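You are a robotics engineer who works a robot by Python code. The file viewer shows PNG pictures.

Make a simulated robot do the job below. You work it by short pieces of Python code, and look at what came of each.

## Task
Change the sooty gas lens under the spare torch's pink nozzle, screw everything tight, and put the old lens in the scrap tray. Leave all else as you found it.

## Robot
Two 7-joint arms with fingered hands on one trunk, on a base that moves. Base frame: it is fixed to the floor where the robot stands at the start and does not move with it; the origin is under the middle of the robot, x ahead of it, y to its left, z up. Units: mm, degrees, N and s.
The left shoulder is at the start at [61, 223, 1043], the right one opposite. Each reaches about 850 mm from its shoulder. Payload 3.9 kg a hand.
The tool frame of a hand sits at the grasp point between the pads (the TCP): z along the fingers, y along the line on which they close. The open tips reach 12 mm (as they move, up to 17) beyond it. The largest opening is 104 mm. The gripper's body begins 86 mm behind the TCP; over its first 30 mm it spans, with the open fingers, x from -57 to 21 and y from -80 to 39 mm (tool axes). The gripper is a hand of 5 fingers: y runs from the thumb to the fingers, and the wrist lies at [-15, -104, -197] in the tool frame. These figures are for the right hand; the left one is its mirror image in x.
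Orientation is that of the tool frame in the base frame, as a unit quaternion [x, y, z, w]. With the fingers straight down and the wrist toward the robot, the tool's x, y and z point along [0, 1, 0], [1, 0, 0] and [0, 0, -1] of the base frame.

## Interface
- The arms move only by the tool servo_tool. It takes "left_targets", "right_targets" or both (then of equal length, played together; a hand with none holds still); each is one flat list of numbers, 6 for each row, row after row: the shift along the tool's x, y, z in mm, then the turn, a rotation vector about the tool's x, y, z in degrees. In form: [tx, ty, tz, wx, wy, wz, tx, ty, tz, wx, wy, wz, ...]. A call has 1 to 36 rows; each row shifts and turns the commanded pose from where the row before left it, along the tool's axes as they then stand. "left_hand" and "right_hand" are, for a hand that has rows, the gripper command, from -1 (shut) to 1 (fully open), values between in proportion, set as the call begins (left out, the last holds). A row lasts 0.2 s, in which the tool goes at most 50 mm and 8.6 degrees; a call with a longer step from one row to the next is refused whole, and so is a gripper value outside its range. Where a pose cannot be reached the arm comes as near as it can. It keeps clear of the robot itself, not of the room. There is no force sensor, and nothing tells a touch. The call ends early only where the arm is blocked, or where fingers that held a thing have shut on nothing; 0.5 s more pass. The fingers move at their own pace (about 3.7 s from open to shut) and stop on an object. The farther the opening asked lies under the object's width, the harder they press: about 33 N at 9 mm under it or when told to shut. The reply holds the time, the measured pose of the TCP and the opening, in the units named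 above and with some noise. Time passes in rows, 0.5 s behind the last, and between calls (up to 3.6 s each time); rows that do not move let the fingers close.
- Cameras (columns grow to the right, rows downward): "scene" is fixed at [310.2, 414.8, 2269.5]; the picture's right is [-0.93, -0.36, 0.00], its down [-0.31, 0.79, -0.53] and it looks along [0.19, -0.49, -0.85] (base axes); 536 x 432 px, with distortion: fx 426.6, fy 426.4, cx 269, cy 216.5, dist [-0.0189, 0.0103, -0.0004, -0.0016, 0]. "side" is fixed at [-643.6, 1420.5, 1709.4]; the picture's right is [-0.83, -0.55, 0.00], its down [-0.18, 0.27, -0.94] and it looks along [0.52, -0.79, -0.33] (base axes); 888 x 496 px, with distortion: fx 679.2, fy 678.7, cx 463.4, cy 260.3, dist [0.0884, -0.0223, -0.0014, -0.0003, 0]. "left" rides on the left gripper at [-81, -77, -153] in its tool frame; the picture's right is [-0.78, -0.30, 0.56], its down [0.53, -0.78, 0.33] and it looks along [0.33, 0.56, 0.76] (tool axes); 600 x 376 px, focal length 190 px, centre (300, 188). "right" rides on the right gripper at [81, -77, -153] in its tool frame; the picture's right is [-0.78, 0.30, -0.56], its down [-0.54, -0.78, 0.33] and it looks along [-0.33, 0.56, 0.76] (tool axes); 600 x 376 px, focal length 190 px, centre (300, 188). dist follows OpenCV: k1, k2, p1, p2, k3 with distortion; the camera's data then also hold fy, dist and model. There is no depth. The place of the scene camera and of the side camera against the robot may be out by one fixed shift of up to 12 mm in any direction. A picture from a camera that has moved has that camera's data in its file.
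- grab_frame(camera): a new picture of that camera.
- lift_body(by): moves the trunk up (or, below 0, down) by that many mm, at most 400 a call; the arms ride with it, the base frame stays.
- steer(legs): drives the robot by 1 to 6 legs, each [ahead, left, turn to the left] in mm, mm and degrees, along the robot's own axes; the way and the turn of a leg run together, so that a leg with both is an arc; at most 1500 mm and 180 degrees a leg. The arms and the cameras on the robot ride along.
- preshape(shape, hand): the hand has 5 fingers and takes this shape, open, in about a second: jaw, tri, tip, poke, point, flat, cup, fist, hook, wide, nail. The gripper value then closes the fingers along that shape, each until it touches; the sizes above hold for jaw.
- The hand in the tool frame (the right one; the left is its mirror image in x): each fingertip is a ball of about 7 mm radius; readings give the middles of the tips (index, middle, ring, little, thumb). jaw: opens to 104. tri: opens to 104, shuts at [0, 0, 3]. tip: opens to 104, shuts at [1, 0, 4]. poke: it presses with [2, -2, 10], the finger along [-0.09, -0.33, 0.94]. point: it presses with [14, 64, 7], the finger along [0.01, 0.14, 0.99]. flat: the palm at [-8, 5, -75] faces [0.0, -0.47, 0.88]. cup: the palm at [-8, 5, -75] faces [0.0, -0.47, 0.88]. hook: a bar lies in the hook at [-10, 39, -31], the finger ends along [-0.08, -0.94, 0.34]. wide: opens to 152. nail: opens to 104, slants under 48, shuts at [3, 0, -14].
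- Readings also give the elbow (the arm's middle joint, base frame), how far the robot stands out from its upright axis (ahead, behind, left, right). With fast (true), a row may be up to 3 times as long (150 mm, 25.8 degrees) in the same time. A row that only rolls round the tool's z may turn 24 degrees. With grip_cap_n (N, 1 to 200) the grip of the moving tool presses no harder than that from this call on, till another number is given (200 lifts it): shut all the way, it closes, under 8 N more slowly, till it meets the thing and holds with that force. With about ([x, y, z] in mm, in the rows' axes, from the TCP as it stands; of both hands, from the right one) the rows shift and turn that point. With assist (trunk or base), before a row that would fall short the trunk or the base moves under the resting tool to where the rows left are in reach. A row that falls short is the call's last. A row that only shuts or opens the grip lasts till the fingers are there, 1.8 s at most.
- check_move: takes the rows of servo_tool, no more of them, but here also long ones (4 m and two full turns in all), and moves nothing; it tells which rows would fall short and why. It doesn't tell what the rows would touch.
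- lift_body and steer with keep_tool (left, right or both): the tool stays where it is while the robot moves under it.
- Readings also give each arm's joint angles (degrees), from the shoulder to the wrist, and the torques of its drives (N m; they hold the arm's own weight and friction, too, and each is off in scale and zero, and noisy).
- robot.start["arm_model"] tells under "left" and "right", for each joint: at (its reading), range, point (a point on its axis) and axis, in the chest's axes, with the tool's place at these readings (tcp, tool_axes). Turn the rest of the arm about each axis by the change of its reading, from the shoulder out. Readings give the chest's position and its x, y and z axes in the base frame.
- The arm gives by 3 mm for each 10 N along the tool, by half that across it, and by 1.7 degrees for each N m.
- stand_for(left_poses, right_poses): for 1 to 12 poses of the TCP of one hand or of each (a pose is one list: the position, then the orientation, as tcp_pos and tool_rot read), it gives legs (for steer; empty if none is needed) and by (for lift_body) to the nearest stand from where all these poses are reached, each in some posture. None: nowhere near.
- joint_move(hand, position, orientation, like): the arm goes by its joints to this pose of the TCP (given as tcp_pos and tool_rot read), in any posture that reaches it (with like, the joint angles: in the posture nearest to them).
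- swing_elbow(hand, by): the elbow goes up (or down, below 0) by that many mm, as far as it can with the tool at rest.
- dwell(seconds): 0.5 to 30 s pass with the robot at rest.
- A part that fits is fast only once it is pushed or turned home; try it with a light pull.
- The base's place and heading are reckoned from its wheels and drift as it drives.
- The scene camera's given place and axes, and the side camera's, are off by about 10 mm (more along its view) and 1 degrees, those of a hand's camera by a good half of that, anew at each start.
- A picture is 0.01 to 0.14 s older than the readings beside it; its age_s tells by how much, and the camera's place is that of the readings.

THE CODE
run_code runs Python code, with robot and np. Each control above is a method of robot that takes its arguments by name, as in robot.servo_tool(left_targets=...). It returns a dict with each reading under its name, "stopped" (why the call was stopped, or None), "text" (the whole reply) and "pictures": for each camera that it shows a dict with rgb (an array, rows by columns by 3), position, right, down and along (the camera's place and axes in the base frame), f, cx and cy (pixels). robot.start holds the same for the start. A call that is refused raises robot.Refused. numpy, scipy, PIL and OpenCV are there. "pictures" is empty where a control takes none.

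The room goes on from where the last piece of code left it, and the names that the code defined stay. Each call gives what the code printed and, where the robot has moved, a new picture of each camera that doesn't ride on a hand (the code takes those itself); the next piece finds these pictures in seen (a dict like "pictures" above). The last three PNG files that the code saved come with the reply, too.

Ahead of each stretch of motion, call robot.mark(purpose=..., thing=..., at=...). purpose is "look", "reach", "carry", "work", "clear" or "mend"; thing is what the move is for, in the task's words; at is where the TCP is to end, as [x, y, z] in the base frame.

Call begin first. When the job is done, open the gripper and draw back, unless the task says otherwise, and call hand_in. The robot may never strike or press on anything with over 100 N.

Request:
begin()

```text
The code runs in /workdir/runs/start0.
time_s: 0.0
left_tcp_pos: [454.2, 434.2, 1189.0]
left_tool_rot: [0.707, 0.707, -0.001, 0.001]
left_gripper_width: 103.6
left_shape: jaw
left_fingertips: [[-5.5, 58.3, 3.3], [11.3, 59.2, 4.2], [28.2, 59.4, -1.0], [43.8, 56.4, -19.8], [-0.7, -58.7, 2.3]]
left_joint angles: [125.2, 61.8, -52.8, 81.8, 79.7, -115.3, 15.8]
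left_joint torques: [12.48, -3.43, 3.25, 0.49, -0.22, 0.87, -0.06]
left_elbow: [208.1, 504.5, 1125.9]
right_tcp_pos: [434.3, -50.8, 1124.9]
right_tool_rot: [0.707, 0.707, 0.0, -0.001]
right_gripper_width: 103.5
right_shape: jaw
right_fingertips: [[6.3, 57.5, 2.4], [-11.7, 58.7, 3.6], [-28.4, 58.7, 0.2], [-42.3, 56.4, -18.7], [-0.7, -59.1, 2.0]]
right_joint angles: [123.7, 22.4, -61.8, 104.7, -97.1, 115.0, -102.4]
right_joint torques: [14.07, 0.66, 4.65, -1.72, -0.67, -0.14, 0.04]
right_elbow: [340.2, -332.0, 1174.2]
trunk travel left (down, up): [-168.0, 223.0]
robot x, y, heading: [1.8, 1.7, -0.1]
stands out: [531.0, 426.0, 577.0, 401.0]
chest position: [20.7, 2.4, 1048.8]
chest axes: [[0.984, -0.0003, -0.1781], [0.0, 1.0, -0.0016], [0.1781, 0.0015, 0.984]]
at 0 s; pictures: scene, side
```

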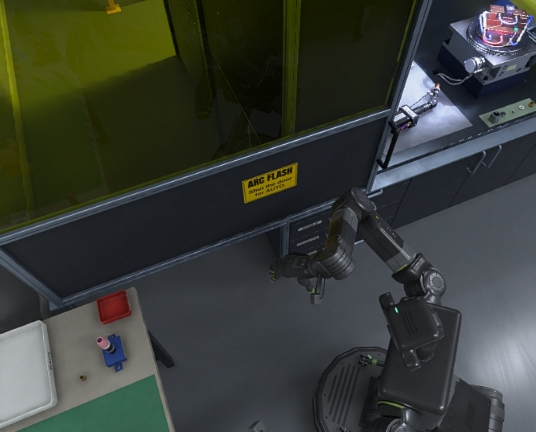

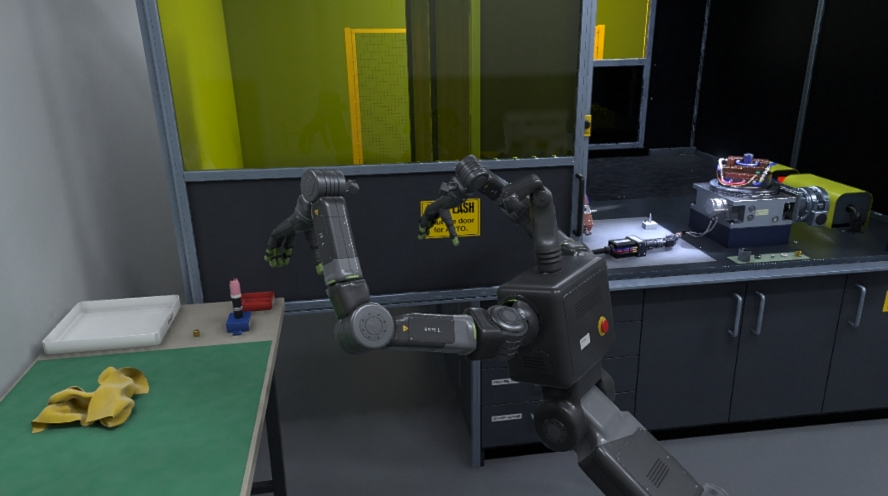

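```python
from PIL import Image
import cv2, json
print({k:v for k,v in robot.start.items() if k not in('pictures','text')})
P=robot.start['pictures']
for k,v in P.items(): print(k,{a:b for a,b in v.items() if a!='rgb'})
def crop(p,box,s,name):
    rgb=p['rgb'] if isinstance(p,dict) else p
    im=Image.fromarray(np.asarray(rgb).astype(np.uint8)).crop(box)
    im=im.resize((int(im.width*s),int(im.height*s)),Image.BICUBIC); im.save(name); return im
crop(P['scene'],(0,270,200,432),5,'a.png')
crop(P['side'],(150,260,310,360),7,'b.png')
r=robot.grab_frame(camera='left'); print(r.keys())
L=r['pictures']['left']; R=robot.grab_frame(camera='right')['pictures']['right']
Image.fromarray(np.vstack([L['rgb'],R['rgb']])).resize((1200,1504)).save('c.png')
```

```text
{'stopped': None, 'time_s': 0.0, 'left_tcp_pos': [454.2, 434.2, 1189.0], 'left_tool_rot': [0.707, 0.707, -0.001, 0.001], 'left_gripper_width': 103.6, 'left_shape': 'jaw', 'left_fingertips': [[-5.5, 58.3, 3.3], [11.3, 59.2, 4.2], [28.2, 59.4, -1.0], [43.8, 56.4, -19.8], [-0.7, -58.7, 2.3]], 'left_joint angles': [125.2, 61.8, -52.8, 81.8, 79.7, -115.3, 15.8], 'left_joint torques': [12.48, -3.43, 3.25, 0.49, -0.22, 0.87, -0.06], 'left_elbow': [208.1, 504.5, 1125.9], 'right_tcp_pos': [434.3, -50.8, 1124.9], 'right_tool_rot': [0.707, 0.707, 0.0, -0.001], 'right_gripper_width': 103.5, 'right_shape': 'jaw', 'right_fingertips': [[6.3, 57.5, 2.4], [-11.7, 58.7, 3.6], [-28.4, 58.7, 0.2], [-42.3, 56.4, -18.7], [-0.7, -59.1, 2.0]], 'right_joint angles': [123.7, 22.4, -61.8, 104.7, -97.1, 115.0, -102.4], 'right_joint torques': [14.07, 0.66, 4.65, -1.72, -0.67, -0.14, 0.04], 'right_elbow': [340.2, -332.0, 1174.2], 'trunk travel left (down, up)': [-168.0, 223.0], 'robot x, y, heading': [1.8, 1.7, -0.1], 'stands out': [531.0, 426.0, 577.0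, 401.0], 'chest position': [20.7, 2.4, 1048.8], 'chest axes': [[0.984, -0.0003, -0.1781], [0.0, 1.0, -0.0016], [0.1781, 0.0015, 0.984]], 'arm_model': {'left': {'at': [125.22, 61.76, -52.83, 81.75, 79.74, -115.28, 15.83], 'range': [[-66.0, 170.0], [-23.0, 147.0], [-147.0, 147.0], [2.0, 144.0], [-164.0, 164.0], [-115.0, 115.0], [-172.0, 172.0]], 'point': [[38.1, 151.9, 0.6], [38.1, 221.4, 0.7], [76.0, 308.0, 27.8], [169.0, 502.3, 108.8], [202.7, 496.9, 201.5], [259.6, 445.8, 392.4], [300.0, 445.9, 355.1]], 'axis': [[0.0003, -1.0, -0.0015], [-0.5781, -0.0014, 0.816], [-0.3858, -0.8807, -0.2749], [0.8951, -0.2851, -0.3429], [-0.2767, 0.2481, -0.9284], [-0.1847, -0.9618, -0.202], [-0.7346, -0.0014, 0.6785]], 'slides': [False, False, False, False, False, False, False], 'tcp': [397.6, 431.2, 216.9], 'tool_axes': [[-0.0004, 1.0, 0.0016], [0.984, 0.0001, 0.1784], [0.1784, 0.0016, -0.984]]}, 'right': {'at': [123.66, 22.4, -61.75, 104.69, -97.07, 115.05, -102.39], 'range': [[-66.0, 170.0], [-23.0, 147.0], [-147.0, 147.0], [2.0, 144.0], [-164.0, 164.0], [-115.0, 115.0], [-172.0, 172.0]], 'point': [[38.2, -155.2, 0.2], [38.2, -224.7, 0.0], [113.8, -262.2, 50.5], [290.4, -333.4, 179.8], [288.0, -251.2, 234.5], [251.0, -69.5, 323.3], [291.4, -69.3, 286.0]], 'axis': [[0.0003, -1.0, -0.0015], [0.5557, 0.0014, -0.8314], [0.7688, -0.3816, 0.5131], [-0.6393, -0.4387, 0.6315], [-0.1797, 0.8837, 0.4321], [-0.6632, 0.2156, -0.7167], [0.7343, 0.0021, -0.6789]], 'slides': [False, False, False, False, False, False, False], 'tcp': [388.9, -54.0, 147.8], 'tool_axes': [[-0.0009, 1.0, 0.0022], [0.9841, 0.0005, 0.1779], [0.1778, 0.0023, -0.9841]]}}}
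scene {'position': array([ 310.2,  414.8, 2269.5]), 'right': array([-0.9317, -0.3632,  0.    ]), 'down': array([-0.3084,  0.7911, -0.5283]), 'along': array([ 0.1919, -0.4922, -0.8491]), 'f': 426.6, 'cx': 269.0, 'cy': 216.5, 'fy': 426.4, 'dist': array([-0.0189,  0.0103, -0.0004, -0.0016,  0.    ]), 'model': 'radial', 'age_s': 0.041}
right {'position': array([ 357.8,   30.5, 1277.7]), 'right': array([ 0.2969, -0.7759,  0.5567]), 'down': array([-0.7772, -0.5349, -0.3312]), 'along': array([ 0.5548, -0.3343, -0.7619]), 'f': 189.5, 'cx': 300.0, 'cy': 188.0, 'age_s': 0.048}
left {'position': array([ 378.,  354., 1343.]), 'right': array([-0.2964, -0.7759, -0.5569]), 'down': array([-0.7772,  0.5349, -0.3315]), 'along': array([ 0.555 ,  0.3346, -0.7616]), 'f': 189.5, 'cx': 300.0, 'cy': 188.0, 'age_s': 0.04}
side {'position': array([-643.6, 1420.5, 1709.4]), 'right': array([-0.8331, -0.5531,  0.    ]), 'down': array([-0.1819,  0.274 , -0.9444]), 'along': array([ 0.5224, -0.7867, -0.3289]), 'f': 679.2, 'cx': 463.4, 'cy': 260.3, 'fy': 678.7, 'dist': array([ 0.0884, -0.0223, -0.0014, -0.0003,  0.    ]), 'model': 'radial', 'age_s': 0.048}
dict_keys(['stopped', 'text', 'taken', 'pictures'])
at 0 s; pictures: a.png, b.png, c.png
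```

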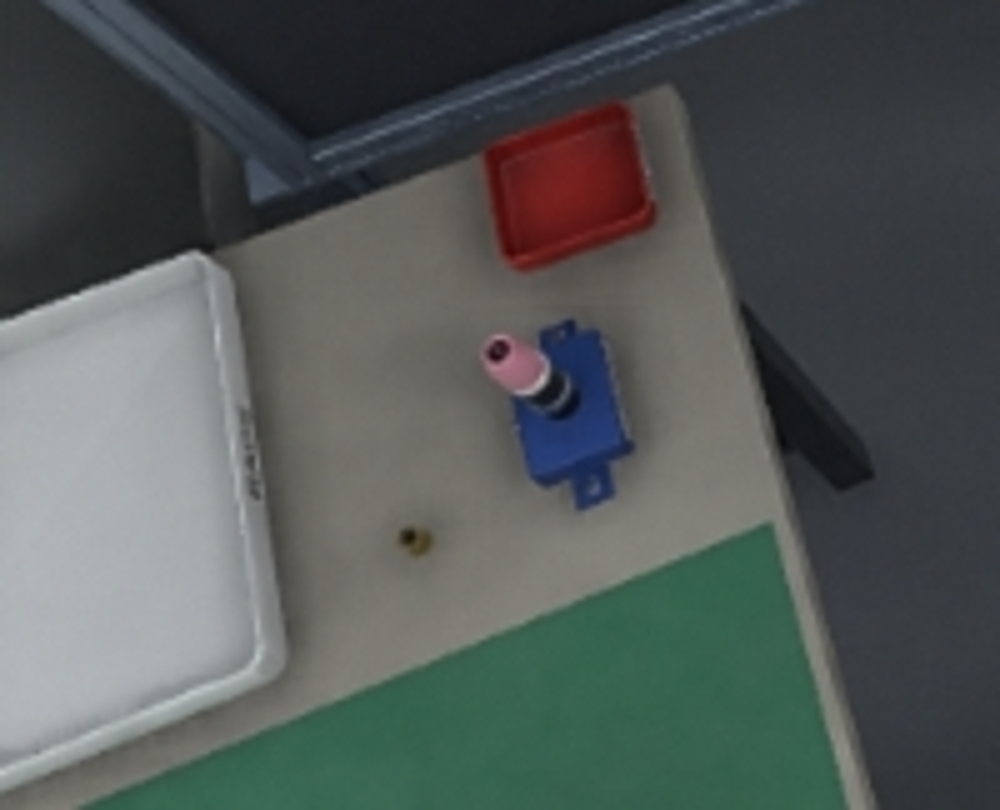

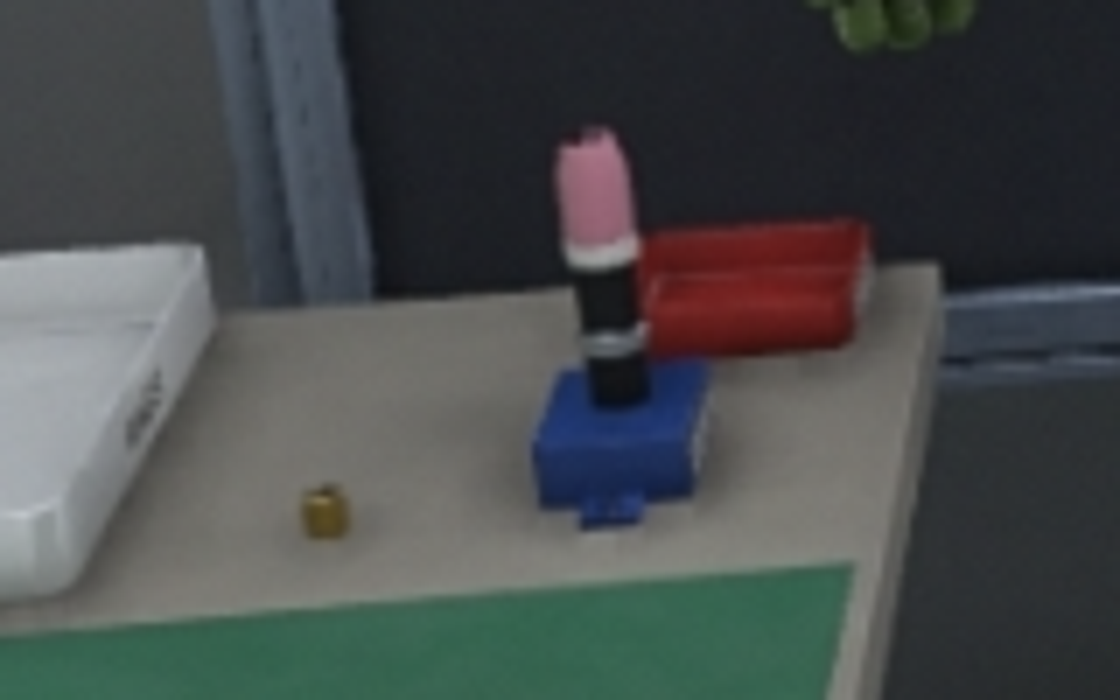

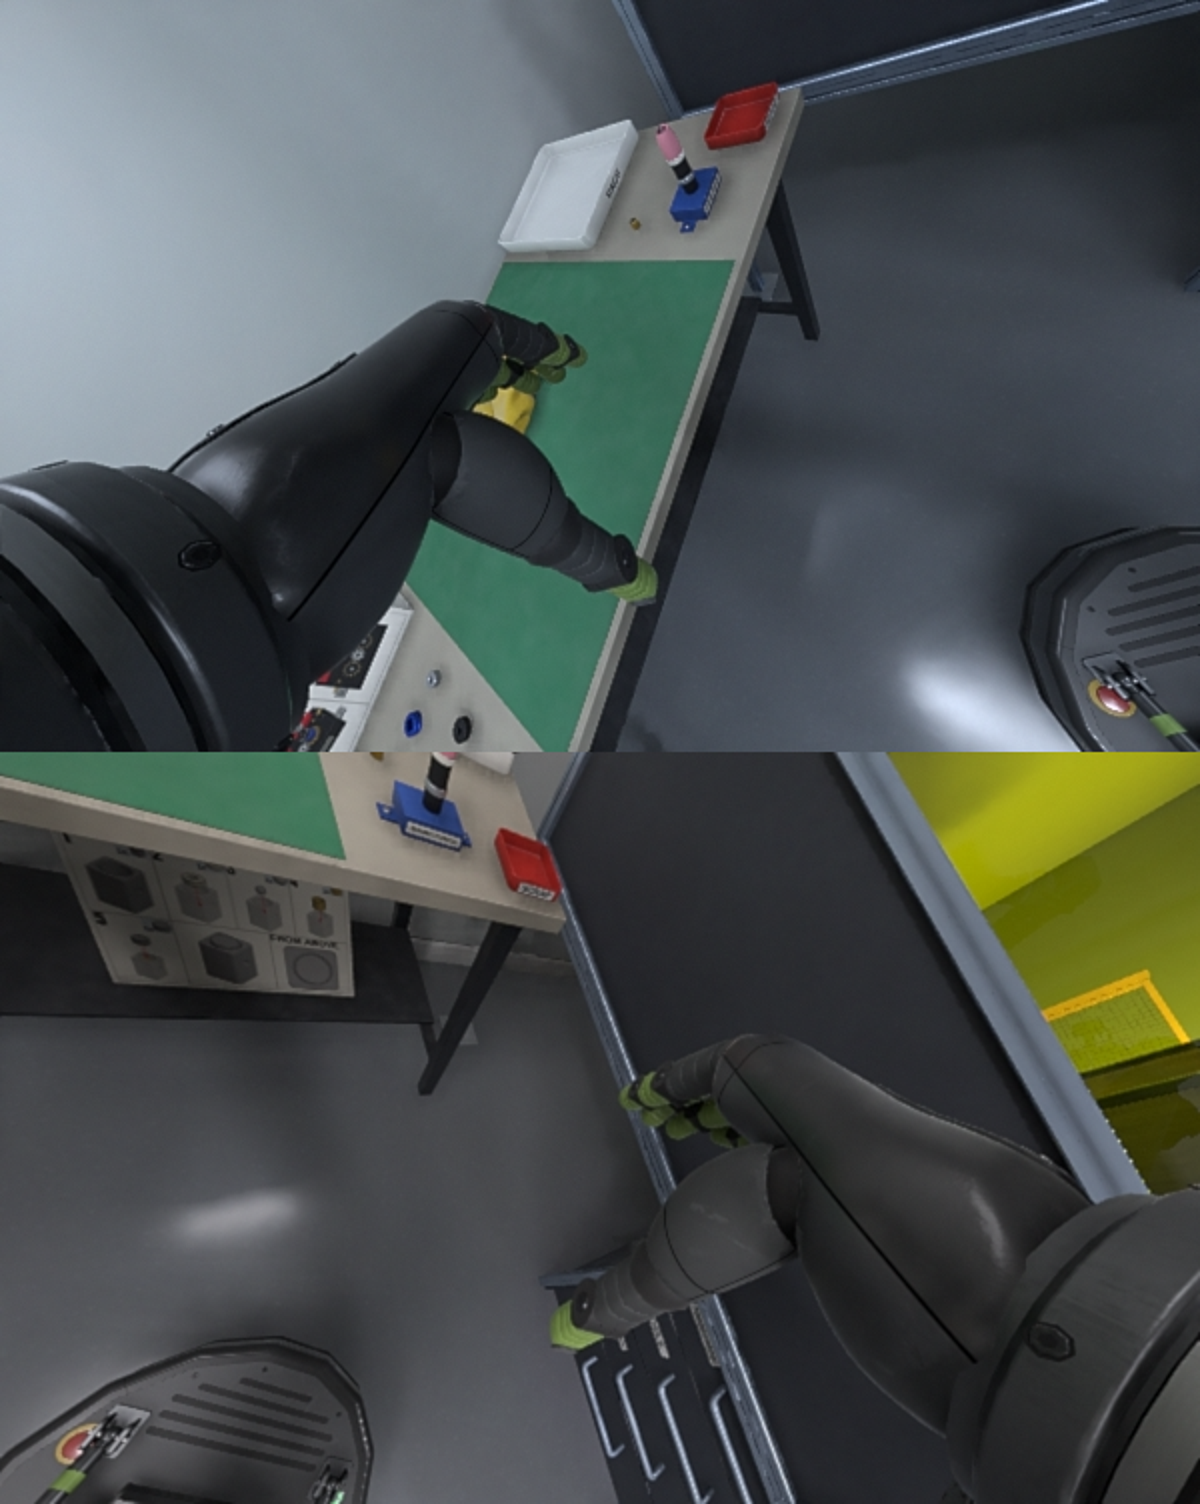

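```python
from scipy.spatial.transform import Rotation as Rot
np.set_printoptions(precision=2,suppress=True,linewidth=160)
def ray(p,u,v):
    K=np.array([[p['f'],0,p['cx']],[0,p.get('fy',p['f']),p['cy']],[0,0,1]])
    d=np.asarray(p.get('dist',np.zeros(5)),float)
    x,y=cv2.undistortPoints(np.array([[[u,v]]],float),K,d)[0,0]
    r=x*np.array(p['right'])+y*np.array(p['down'])+np.array(p['along'])
    return np.array(p['position'],float),r/np.linalg.norm(r)
def proj(p,X):
    X=np.atleast_2d(np.array(X,float))-p['position']
    c=np.stack([X@p['right'],X@p['down'],X@p['along']],1)
    K=np.array([[p['f'],0,p['cx']],[0,p.get('fy',p['f']),p['cy']],[0,0,1]])
    d=np.asarray(p.get('dist',np.zeros(5)),float)
    return cv2.projectPoints(c,np.zeros(3),np.zeros(3),K,d)[0][:,0].squeeze()
def tri(obs):
    A=np.zeros((3,3));b=np.zeros(3);rs=[ray(*o) for o in obs]
    for o,d in rs:
        M=np.eye(3)-np.outer(d,d);A+=M;b+=M@o
    X=np.linalg.solve(A,b)
    return X,[round(float(np.linalg.norm(np.cross(X-o,d))),1) for o,d in rs]
def onz(p,u,v,z):
    o,d=ray(p,u,v);return o+d*(z-o[2])/d[2]
def avg(cam,n=6):
    ps=[robot.grab_frame(camera=cam)['pictures'][cam] for i in range(n)]
    q=dict(ps[-1]); q['rgb']=np.mean([p['rgb'].astype(float) for p in ps],0)
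    for k in('position','right','down','along'): q[k]=np.mean([p[k] for p in ps],0)
    return q
S0=avg('scene');D0=avg('side');L0=avg('left');R0=avg('right')
crop(L0,(280,30,410,130),9,'a.png')
crop(R0,(170,0,300,90),9,'b.png')
crop(L0,(130,290,280,376),7,'c.png')
def c(u,v,x0,y0,s): return (u/s+x0-.5,v/s+y0-.5)
print('top',tri([(S0,*c(499,350,0,270,5)),(D0,*c(588,140,150,260,7)),(L0,*c(664,130,0,0,2))]))
print('lens',tri([(S0,*c(414,541,0,270,5)),(D0,*c(326,513,150,260,7)),(L0,*c(635,223,0,0,2))]))
print('corner',tri([(S0,*c(672,86,0,270,5)),(D0,*c(939,263,150,260,7)),(L0,*c(802,87,0,0,2))]))
print(robot.grab_frame(camera='left')['text'])
```

```text
top (array([ 899.48,  272.81, 1018.7 ]), [6.2, 3.0, 8.6])
lens (array([945.27, 378.62, 887.62]), [6.6, 2.2, 7.4])
corner (array([957.69,  56.42, 876.9 ]), [8.2, 5.9, 13.6])
taken
at 0 s; pictures: a.png, b.png, c.png
```

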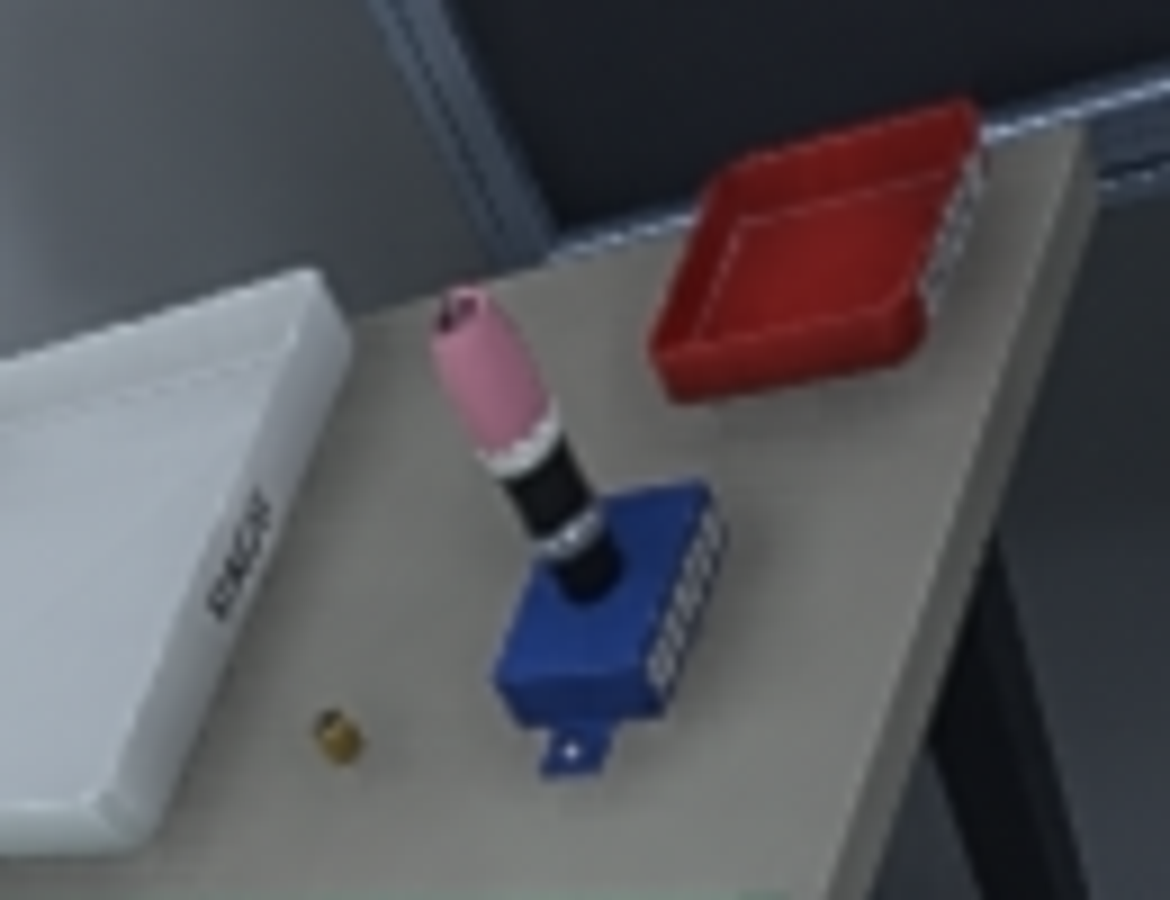

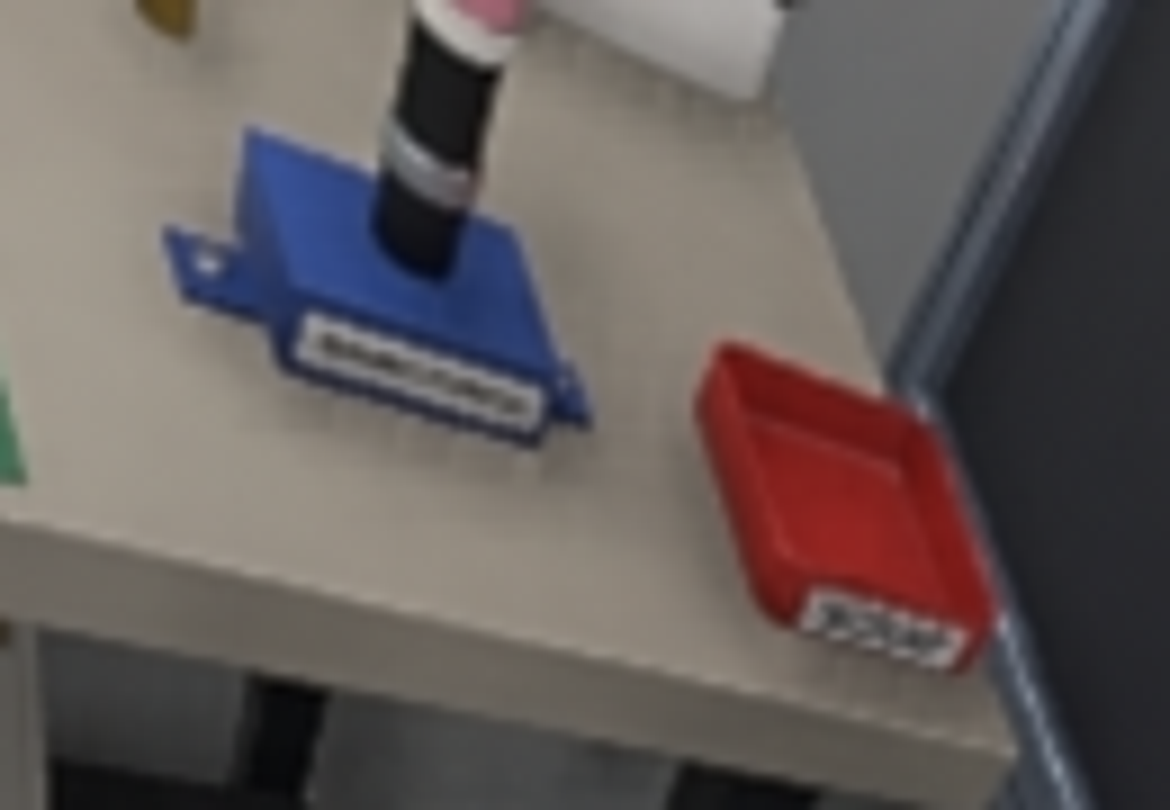

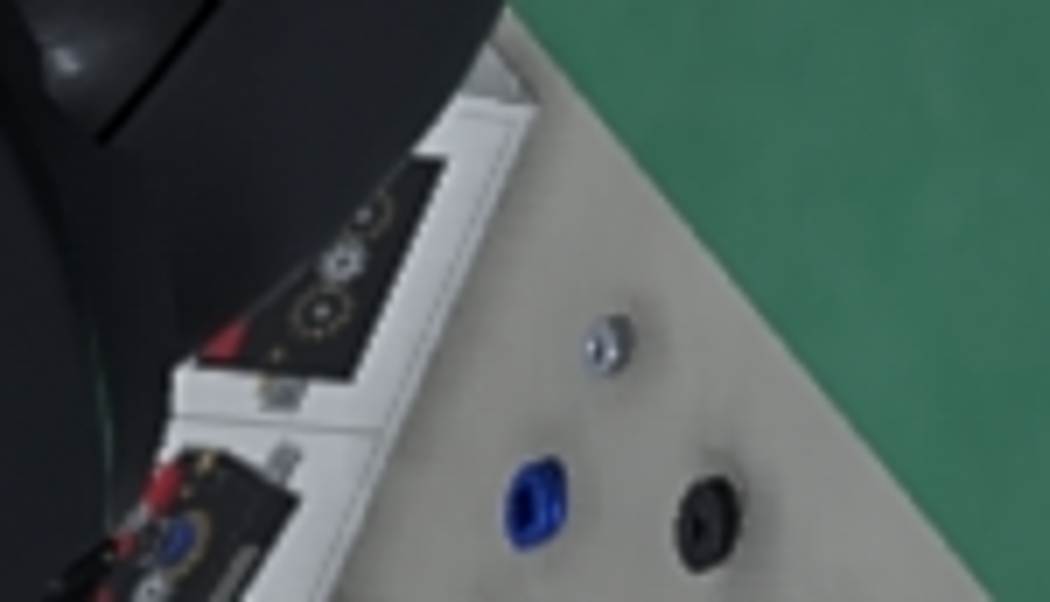

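```python
zt=878
for nm,(u,v) in dict(corner=(672,86),edge2=(915,805),mat=(773,522),matl=(80,805),back=(225,250),tabfront=(595,490),tabback=(560,332)).items():
    print(nm,onz(S0,*c(u,v,0,270,5),zt))
for nm,(u,v) in dict(r1=(486,152),r2=(625,102),r3=(652,205),r4=(512,262)).items():
    print(nm,onz(S0,*c(u,v,0,270,5),zt+25))
for nm,(u,v) in dict(w1=(203,252),w2=(268,662)).items():
    print(nm,onz(S0,*c(u,v,0,270,5),zt+40))
print('side edge',onz(D0,284,298,zt),onz(D0,250,495,zt))
print('left edge',onz(L0,401,43.5,zt),onz(L0,284,375,zt))
# wall: lower frame features
print('sign',tri([(S0,270.5,183),(D0,450,218)]))
print('wall ll',tri([(S0,62,302),(D0,203,305)]))
crop(S0,(0,0,536,432),2.5,'a.png');crop(D0,(0,0,888,496),1.8,'b.png')
```

```text
corner [958.69  48.23 878.  ]
edge2 [591.76 390.47 878.  ]
mat [748.49 279.94 878.  ]
matl [1048.66  569.81  878.  ]
back [1176.94  260.12  878.  ]
tabfront [862.71 303.88 878.  ]
tabback [937.76 225.49 878.  ]
r1 [1039.23  142.07  903.  ]
r2 [970.89  76.7  903.  ]
r3 [915.61 133.41 903.  ]
r4 [980.86 200.66 903.  ]
w1 [1164.55  270.92  918.  ]
w2 [973.82 462.59 918.  ]
side edge [951.03  54.12 878.  ] [274.11 752.4  878.  ]
left edge [949.22  73.02 878.  ] [294.56 768.22 878.  ]
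sign (array([ 620.23, -398.36, 1089.21]), [1.5, 1.5])
wall ll (array([1180.06,  183.11,  846.1 ]), [1.9, 1.9])
at 0 s; pictures: a.png, b.png
```

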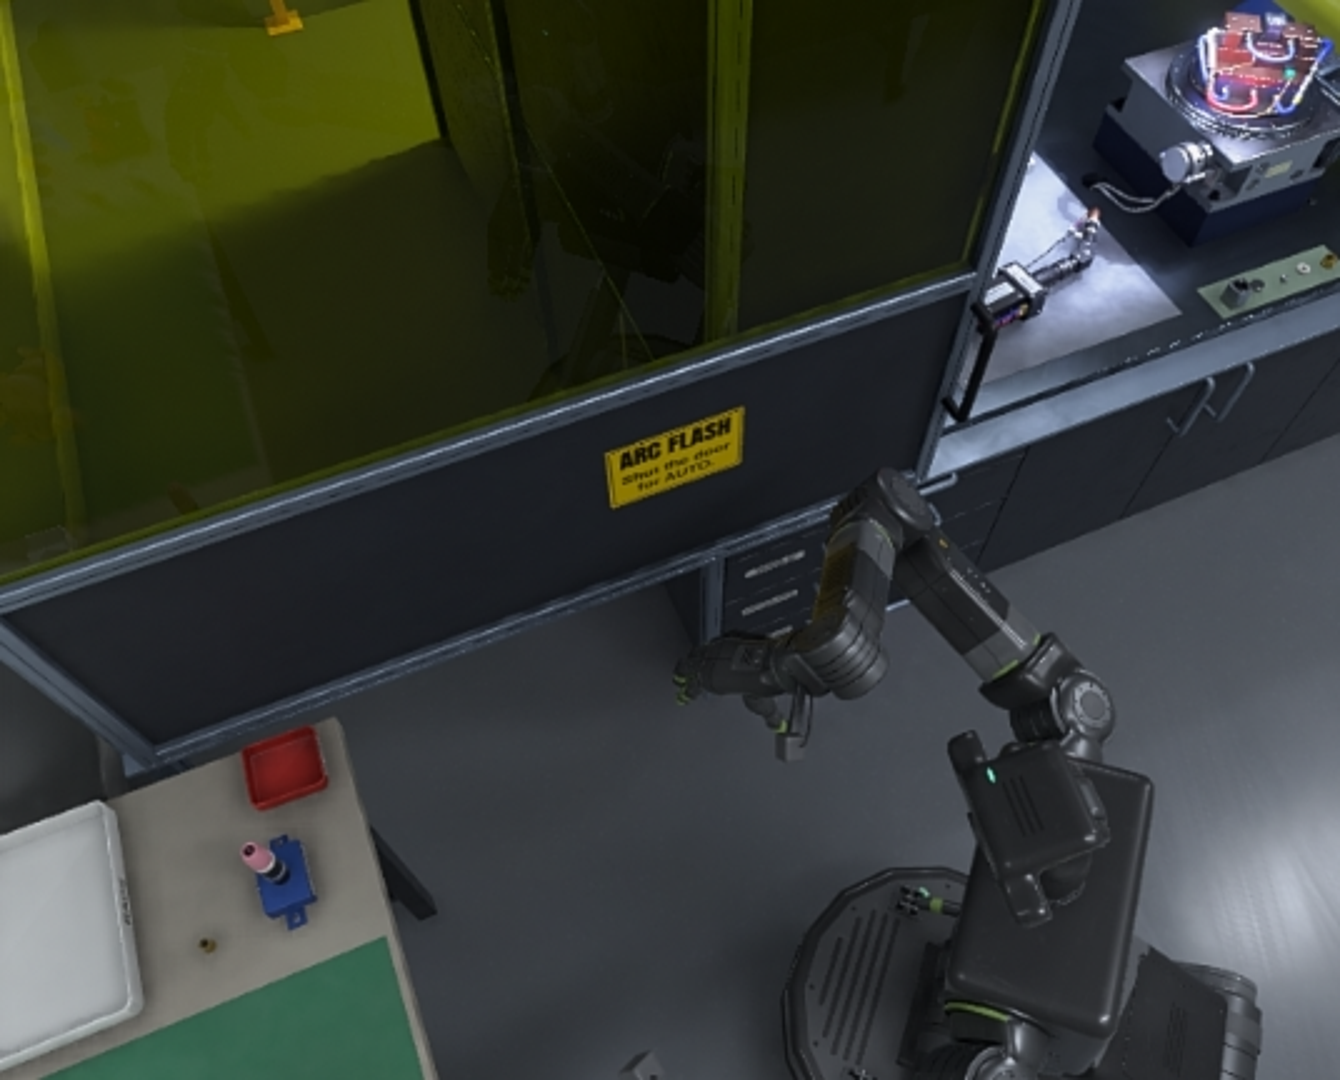

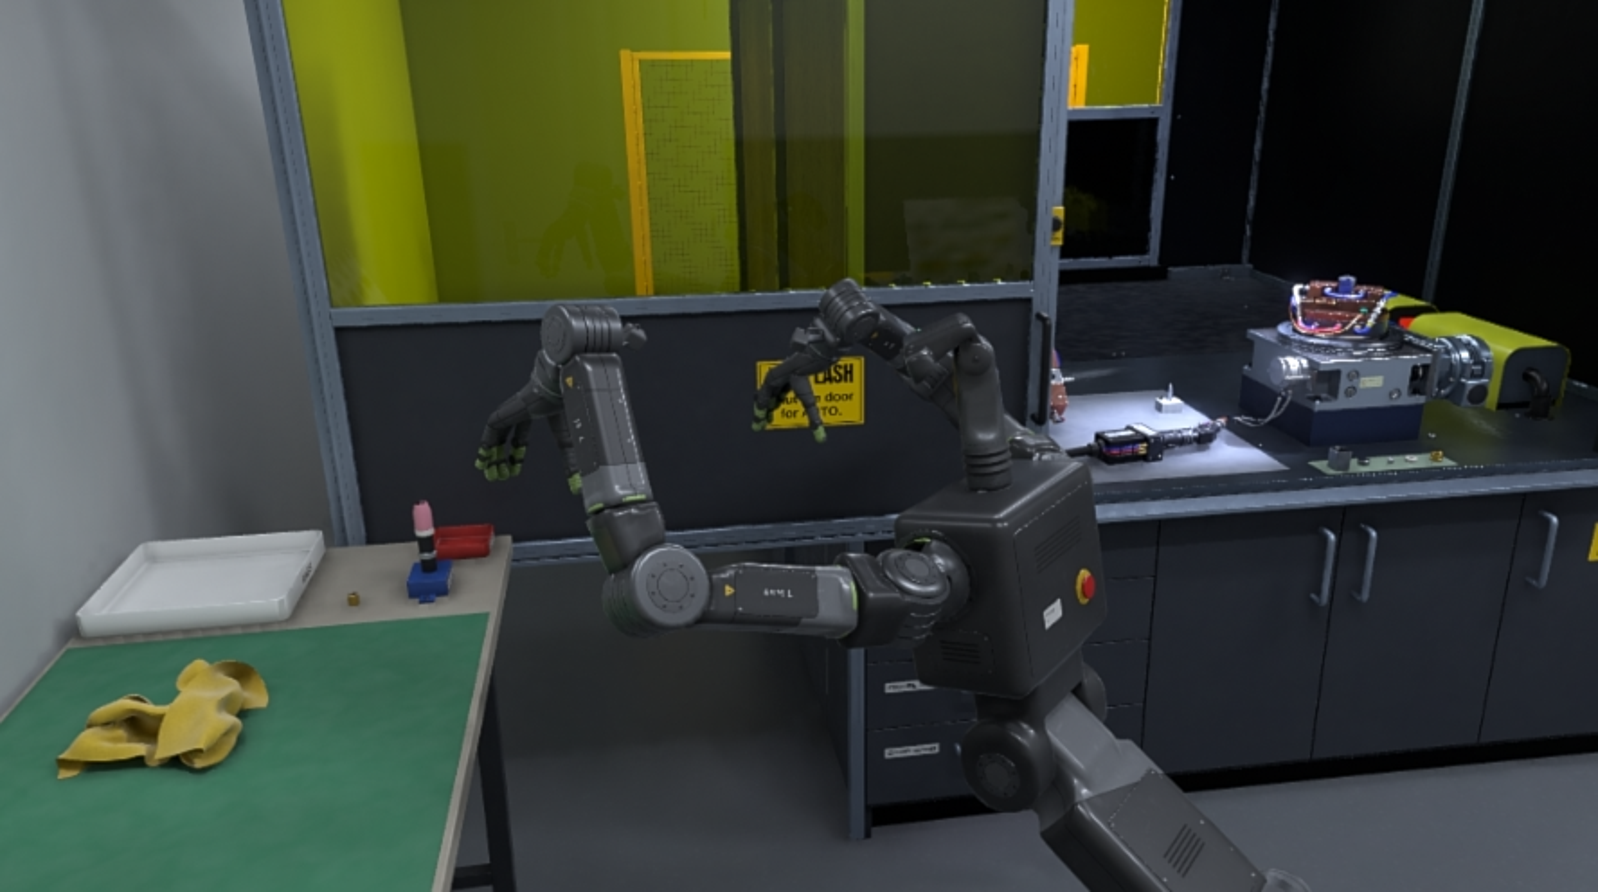

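```python
from scipy.optimize import least_squares
AM=robot.start['arm_model']
def fk(side,q):
    m=AM[side];Rm=np.eye(3);t=np.zeros(3);pts=[];axs=[]
    for i in range(7):
        a=np.array(m['axis'][i]);a=a/np.linalg.norm(a);p=np.array(m['point'][i])
        pts.append(Rm@p+t);axs.append(Rm@a)
        Ri=Rot.from_rotvec(a*np.radians(q[i]-m['at'][i])).as_matrix()
        t=t+Rm@(p-Ri@p);Rm=Rm@Ri
    return Rm@np.array(m['tcp'])+t,Rm@np.array(m['tool_axes']).T,np.array(pts),np.array(axs)
def Rdown(yaw):
    # yaw: heading of tool y (thumb->fingers) in base frame
    y=np.array([np.cos(np.radians(yaw)),np.sin(np.radians(yaw)),0]);z=np.array([0,0,-1.])
    return np.stack([np.cross(y,z),y,z],1)
def ik(side,p,Rm,q0,it=40):
    q=np.array(q0,float);rg=np.array(AM[side]['range'])
    for k in range(it):
        t,Rq,pts,axs=fk(side,q)
        e=np.r_[(p-t)/300,Rot.from_matrix(Rm@Rq.T).as_rotvec()]
        if np.linalg.norm(e)<1e-3:return q,True
        J=np.vstack([np.cross(axs,t-pts).T/300,axs.T])
        w=np.ones(7)
        for _ in range(3):
            Jw=J*w;dq=np.degrees(w*(Jw.T@np.linalg.solve(Jw@Jw.T+1e-3*np.eye(6),e)))
            bad=((q+dq<rg[:,0]+2)&(dq<0))|((q+dq>rg[:,1]-2)&(dq>0))
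            if not bad.any():break
            w[bad]=0.05
        dq*=min(1,20/np.abs(dq).max())
        q=np.clip(q+dq,rg[:,0]+2,rg[:,1]-2)
    return q,False
def rollrange(side,pc,pitch=0):
    Rc=Rot.from_euler('y',pitch,degrees=True).as_matrix()
    p=Rc.T@np.array(pc,float)
    q,ok=ik(side,p,Rc.T@Rdown(0),AM[side]['at'],100)
    if not ok:return None
    out=[]
    for s in(-1,1):
        qq=q.copy();y=0
        while abs(y)<300:
            q2,ok=ik(side,p,Rc.T@Rdown(y+s*10),qq,15)
            if not ok:break
            qq=q2;y+=s*10
        out.append(y)
    return out
import time;t0=time.time()
for dz in(-50,-150,-260):
  for dy in(0,150,300):
    print(dz,dy,[(dx,rollrange('left',[dx,dy,dz],10 if dz==-50 else 3)) for dx in(400,480,560,640)])
print(time.time()-t0)
poses=[list(np.r_[899,273,1000,Rot.from_matrix(Rdown(y)).as_quat()]) for y in(-90,-45,0,45,90)]+[list(np.r_[945,379,890,Rot.from_matrix(Rdown(0)).as_quat()]),list(np.r_[977,138,900,Rot.from_matrix(Rdown(-20)).as_quat()])]
print(robot.stand_for(left_poses=poses)['text'])
```

```text
-50 0 [(400, [-220, 120]), (480, [-160, 110]), (560, [-120, 80]), (640, [-80, 50])]
-50 150 [(400, [-220, 130]), (480, [-170, 130]), (560, [-130, 110]), (640, [-80, 80])]
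-50 300 [(400, [-200, 130]), (480, [-140, 140]), (560, [-110, 120]), (640, [-70, 100])]
-150 0 [(400, [-240, 110]), (480, [-210, 120]), (560, [-130, 90]), (640, [-90, 60])]
-150 150 [(400, [-240, 110]), (480, [-210, 130]), (560, [-150, 130]), (640, [-90, 90])]
-150 300 [(400, [-210, 120]), (480, [-190, 140]), (560, [-130, 140]), (640, [-80, 110])]
-260 0 [(400, [-250, 70]), (480, [-220, 120]), (560, [-130, 100]), (640, [-90, 60])]
-260 150 [(400, [-240, 80]), (480, [-220, 120]), (560, [-160, 140]), (640, [-90, 90])]
-260 300 [(400, [-220, 100]), (480, [-200, 130]), (560, [-140, 160]), (640, [-80, 110])]
0.9391605854034424
legs: [[375.0, 75.0, 0.0]]
by: 0.0
at 0 s; pictures: scene, side
```

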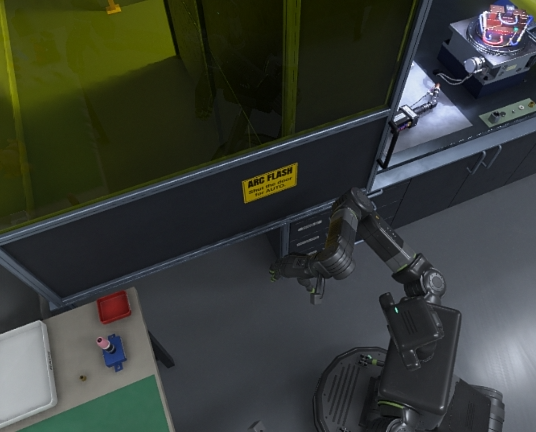

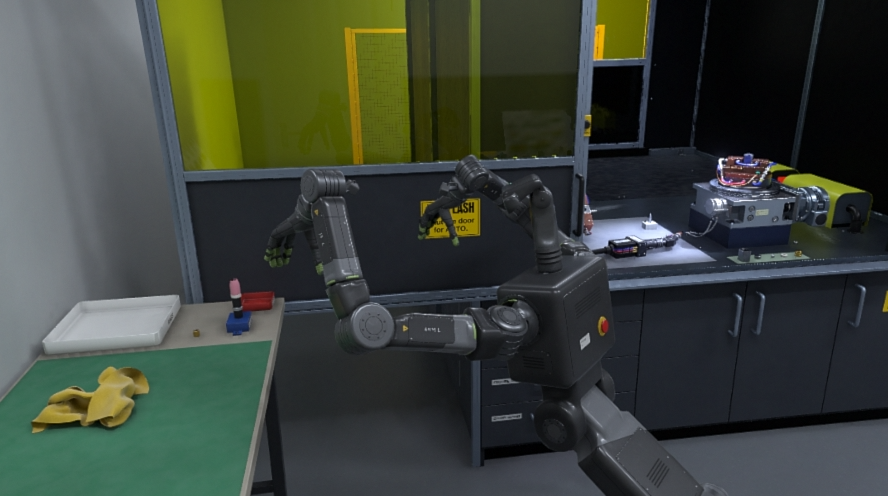

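```python
def show(r,side='right'):
    global last
    last=r
    print('t',r.get('time_s'),'stopped',r['stopped'],'pos',r[side+'_tcp_pos'],'w',r[side+'_gripper_width'])
    Rm=Rot.from_quat(r[side+'_tool_rot']).as_matrix()
    print('  yaw %.1f'%np.degrees(np.arctan2(Rm[1,1],Rm[0,1])),'z axis',np.degrees(Rm[:2,2]),'q',r[side+'_joint angles'],'elbow',r[side+'_elbow'])
    print('  tq',r[side+'_joint torques'],'tips',r[side+'_fingertips'])
robot.mark(purpose='reach',thing='pink nozzle',at=[673,426,1275])
r=robot.lift_body(by=150);print(r['text'])
r=robot.steer(legs=[[368,20,45]]);print(r['text'])
last=r
R1=avg('right');L1=avg('left')
crop(R1,(0,0,600,376),2.5,'a.png');crop(L1,(0,0,600,376),2.5,'b.png')
```

```text
time_s: 2.4
left_tcp_pos: [455.7, 433.5, 1339.5]
left_tool_rot: [0.707, 0.707, -0.001, 0.002]
left_gripper_width: 103.6
left_shape: jaw
left_fingertips: [[-5.5, 58.3, 3.3], [11.3, 59.2, 4.2], [28.2, 59.4, -1.0], [43.8, 56.4, -19.8], [-0.7, -58.7, 2.3]]
left_joint angles: [107.6, 55.0, -42.8, 75.7, 69.5, -115.0, 11.2]
left_joint torques: [15.43, -2.34, 2.58, 1.31, -0.23, 0.81, -0.06]
left_elbow: [203.1, 484.3, 1275.3]
right_tcp_pos: [435.0, -50.1, 1273.8]
right_tool_rot: [0.707, 0.707, 0.001, 0.002]
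right_gripper_width: 103.5
right_shape: jaw
right_fingertips: [[6.3, 57.5, 2.4], [-11.7, 58.7, 3.6], [-28.4, 58.7, 0.2], [-42.3, 56.4, -18.7], [-0.7, -59.1, 2.0]]
right_joint angles: [116.3, 23.8, -70.0, 99.1, -99.0, 106.4, -107.9]
right_joint torques: [14.84, -0.75, 4.74, -2.12, -0.78, -0.17, 0.01]
right_elbow: [293.2, -339.2, 1341.1]
trunk travel left (down, up): [-318.0, 73.0]
robot x, y, heading: [1.8, 1.7, -0.1]
stands out: [532.0, 356.0, 560.0, 406.0]
chest position: [-22.0, 1.7, 1204.4]
chest axes: [[0.9998, 0.0, -0.0222], [0.0, 1.0, -0.0016], [0.0222, 0.0016, 0.9998]]
time_s: 5.6
left_tcp_pos: [329.0, 783.1, 1338.7]
left_tool_rot: [0.379, 0.925, -0.001, 0.002]
left_gripper_width: 103.6
left_shape: jaw
left_fingertips: [[-5.5, 58.3, 3.3], [11.3, 59.2, 4.2], [28.2, 59.4, -1.0], [43.8, 56.4, -19.8], [-0.7, -58.7, 2.3]]
left_joint angles: [107.8, 54.9, -42.8, 75.6, 69.5, -115.3, 11.3]
left_joint torques: [15.15, -1.43, 3.05, 1.79, -0.15, 0.94, -0.09]
left_elbow: [120.2, 637.4, 1275.2]
right_tcp_pos: [661.4, 427.8, 1275.5]
right_tool_rot: [0.38, 0.925, 0.0, 0.002]
right_gripper_width: 103.5
right_shape: jaw
right_fingertips: [[6.3, 57.5, 2.4], [-11.7, 58.7, 3.6], [-28.4, 58.7, 0.2], [-42.3, 56.4, -18.7], [-0.7, -59.1, 2.0]]
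right_joint angles: [116.4, 23.8, -69.9, 99.0, -98.8, 106.5, -108.0]
right_joint torques: [14.97, 0.31, 5.46, -2.06, -0.78, -0.18, 0.0]
right_elbow: [764.4, 123.4, 1339.7]
trunk travel left (down, up): [-318.0, 73.0]
robot x, y, heading: [321.5, 154.9, 45.1]
stands out: [530.0, 356.0, 559.0, 406.0]
chest position: [302.7, 138.4, 1204.5]
chest axes: [[0.7025, 0.7113, -0.0218], [-0.7115, 0.7027, -0.0014], [0.0143, 0.0164, 0.9998]]
at 6 s; pictures: scene, side, a.png, b.png
```

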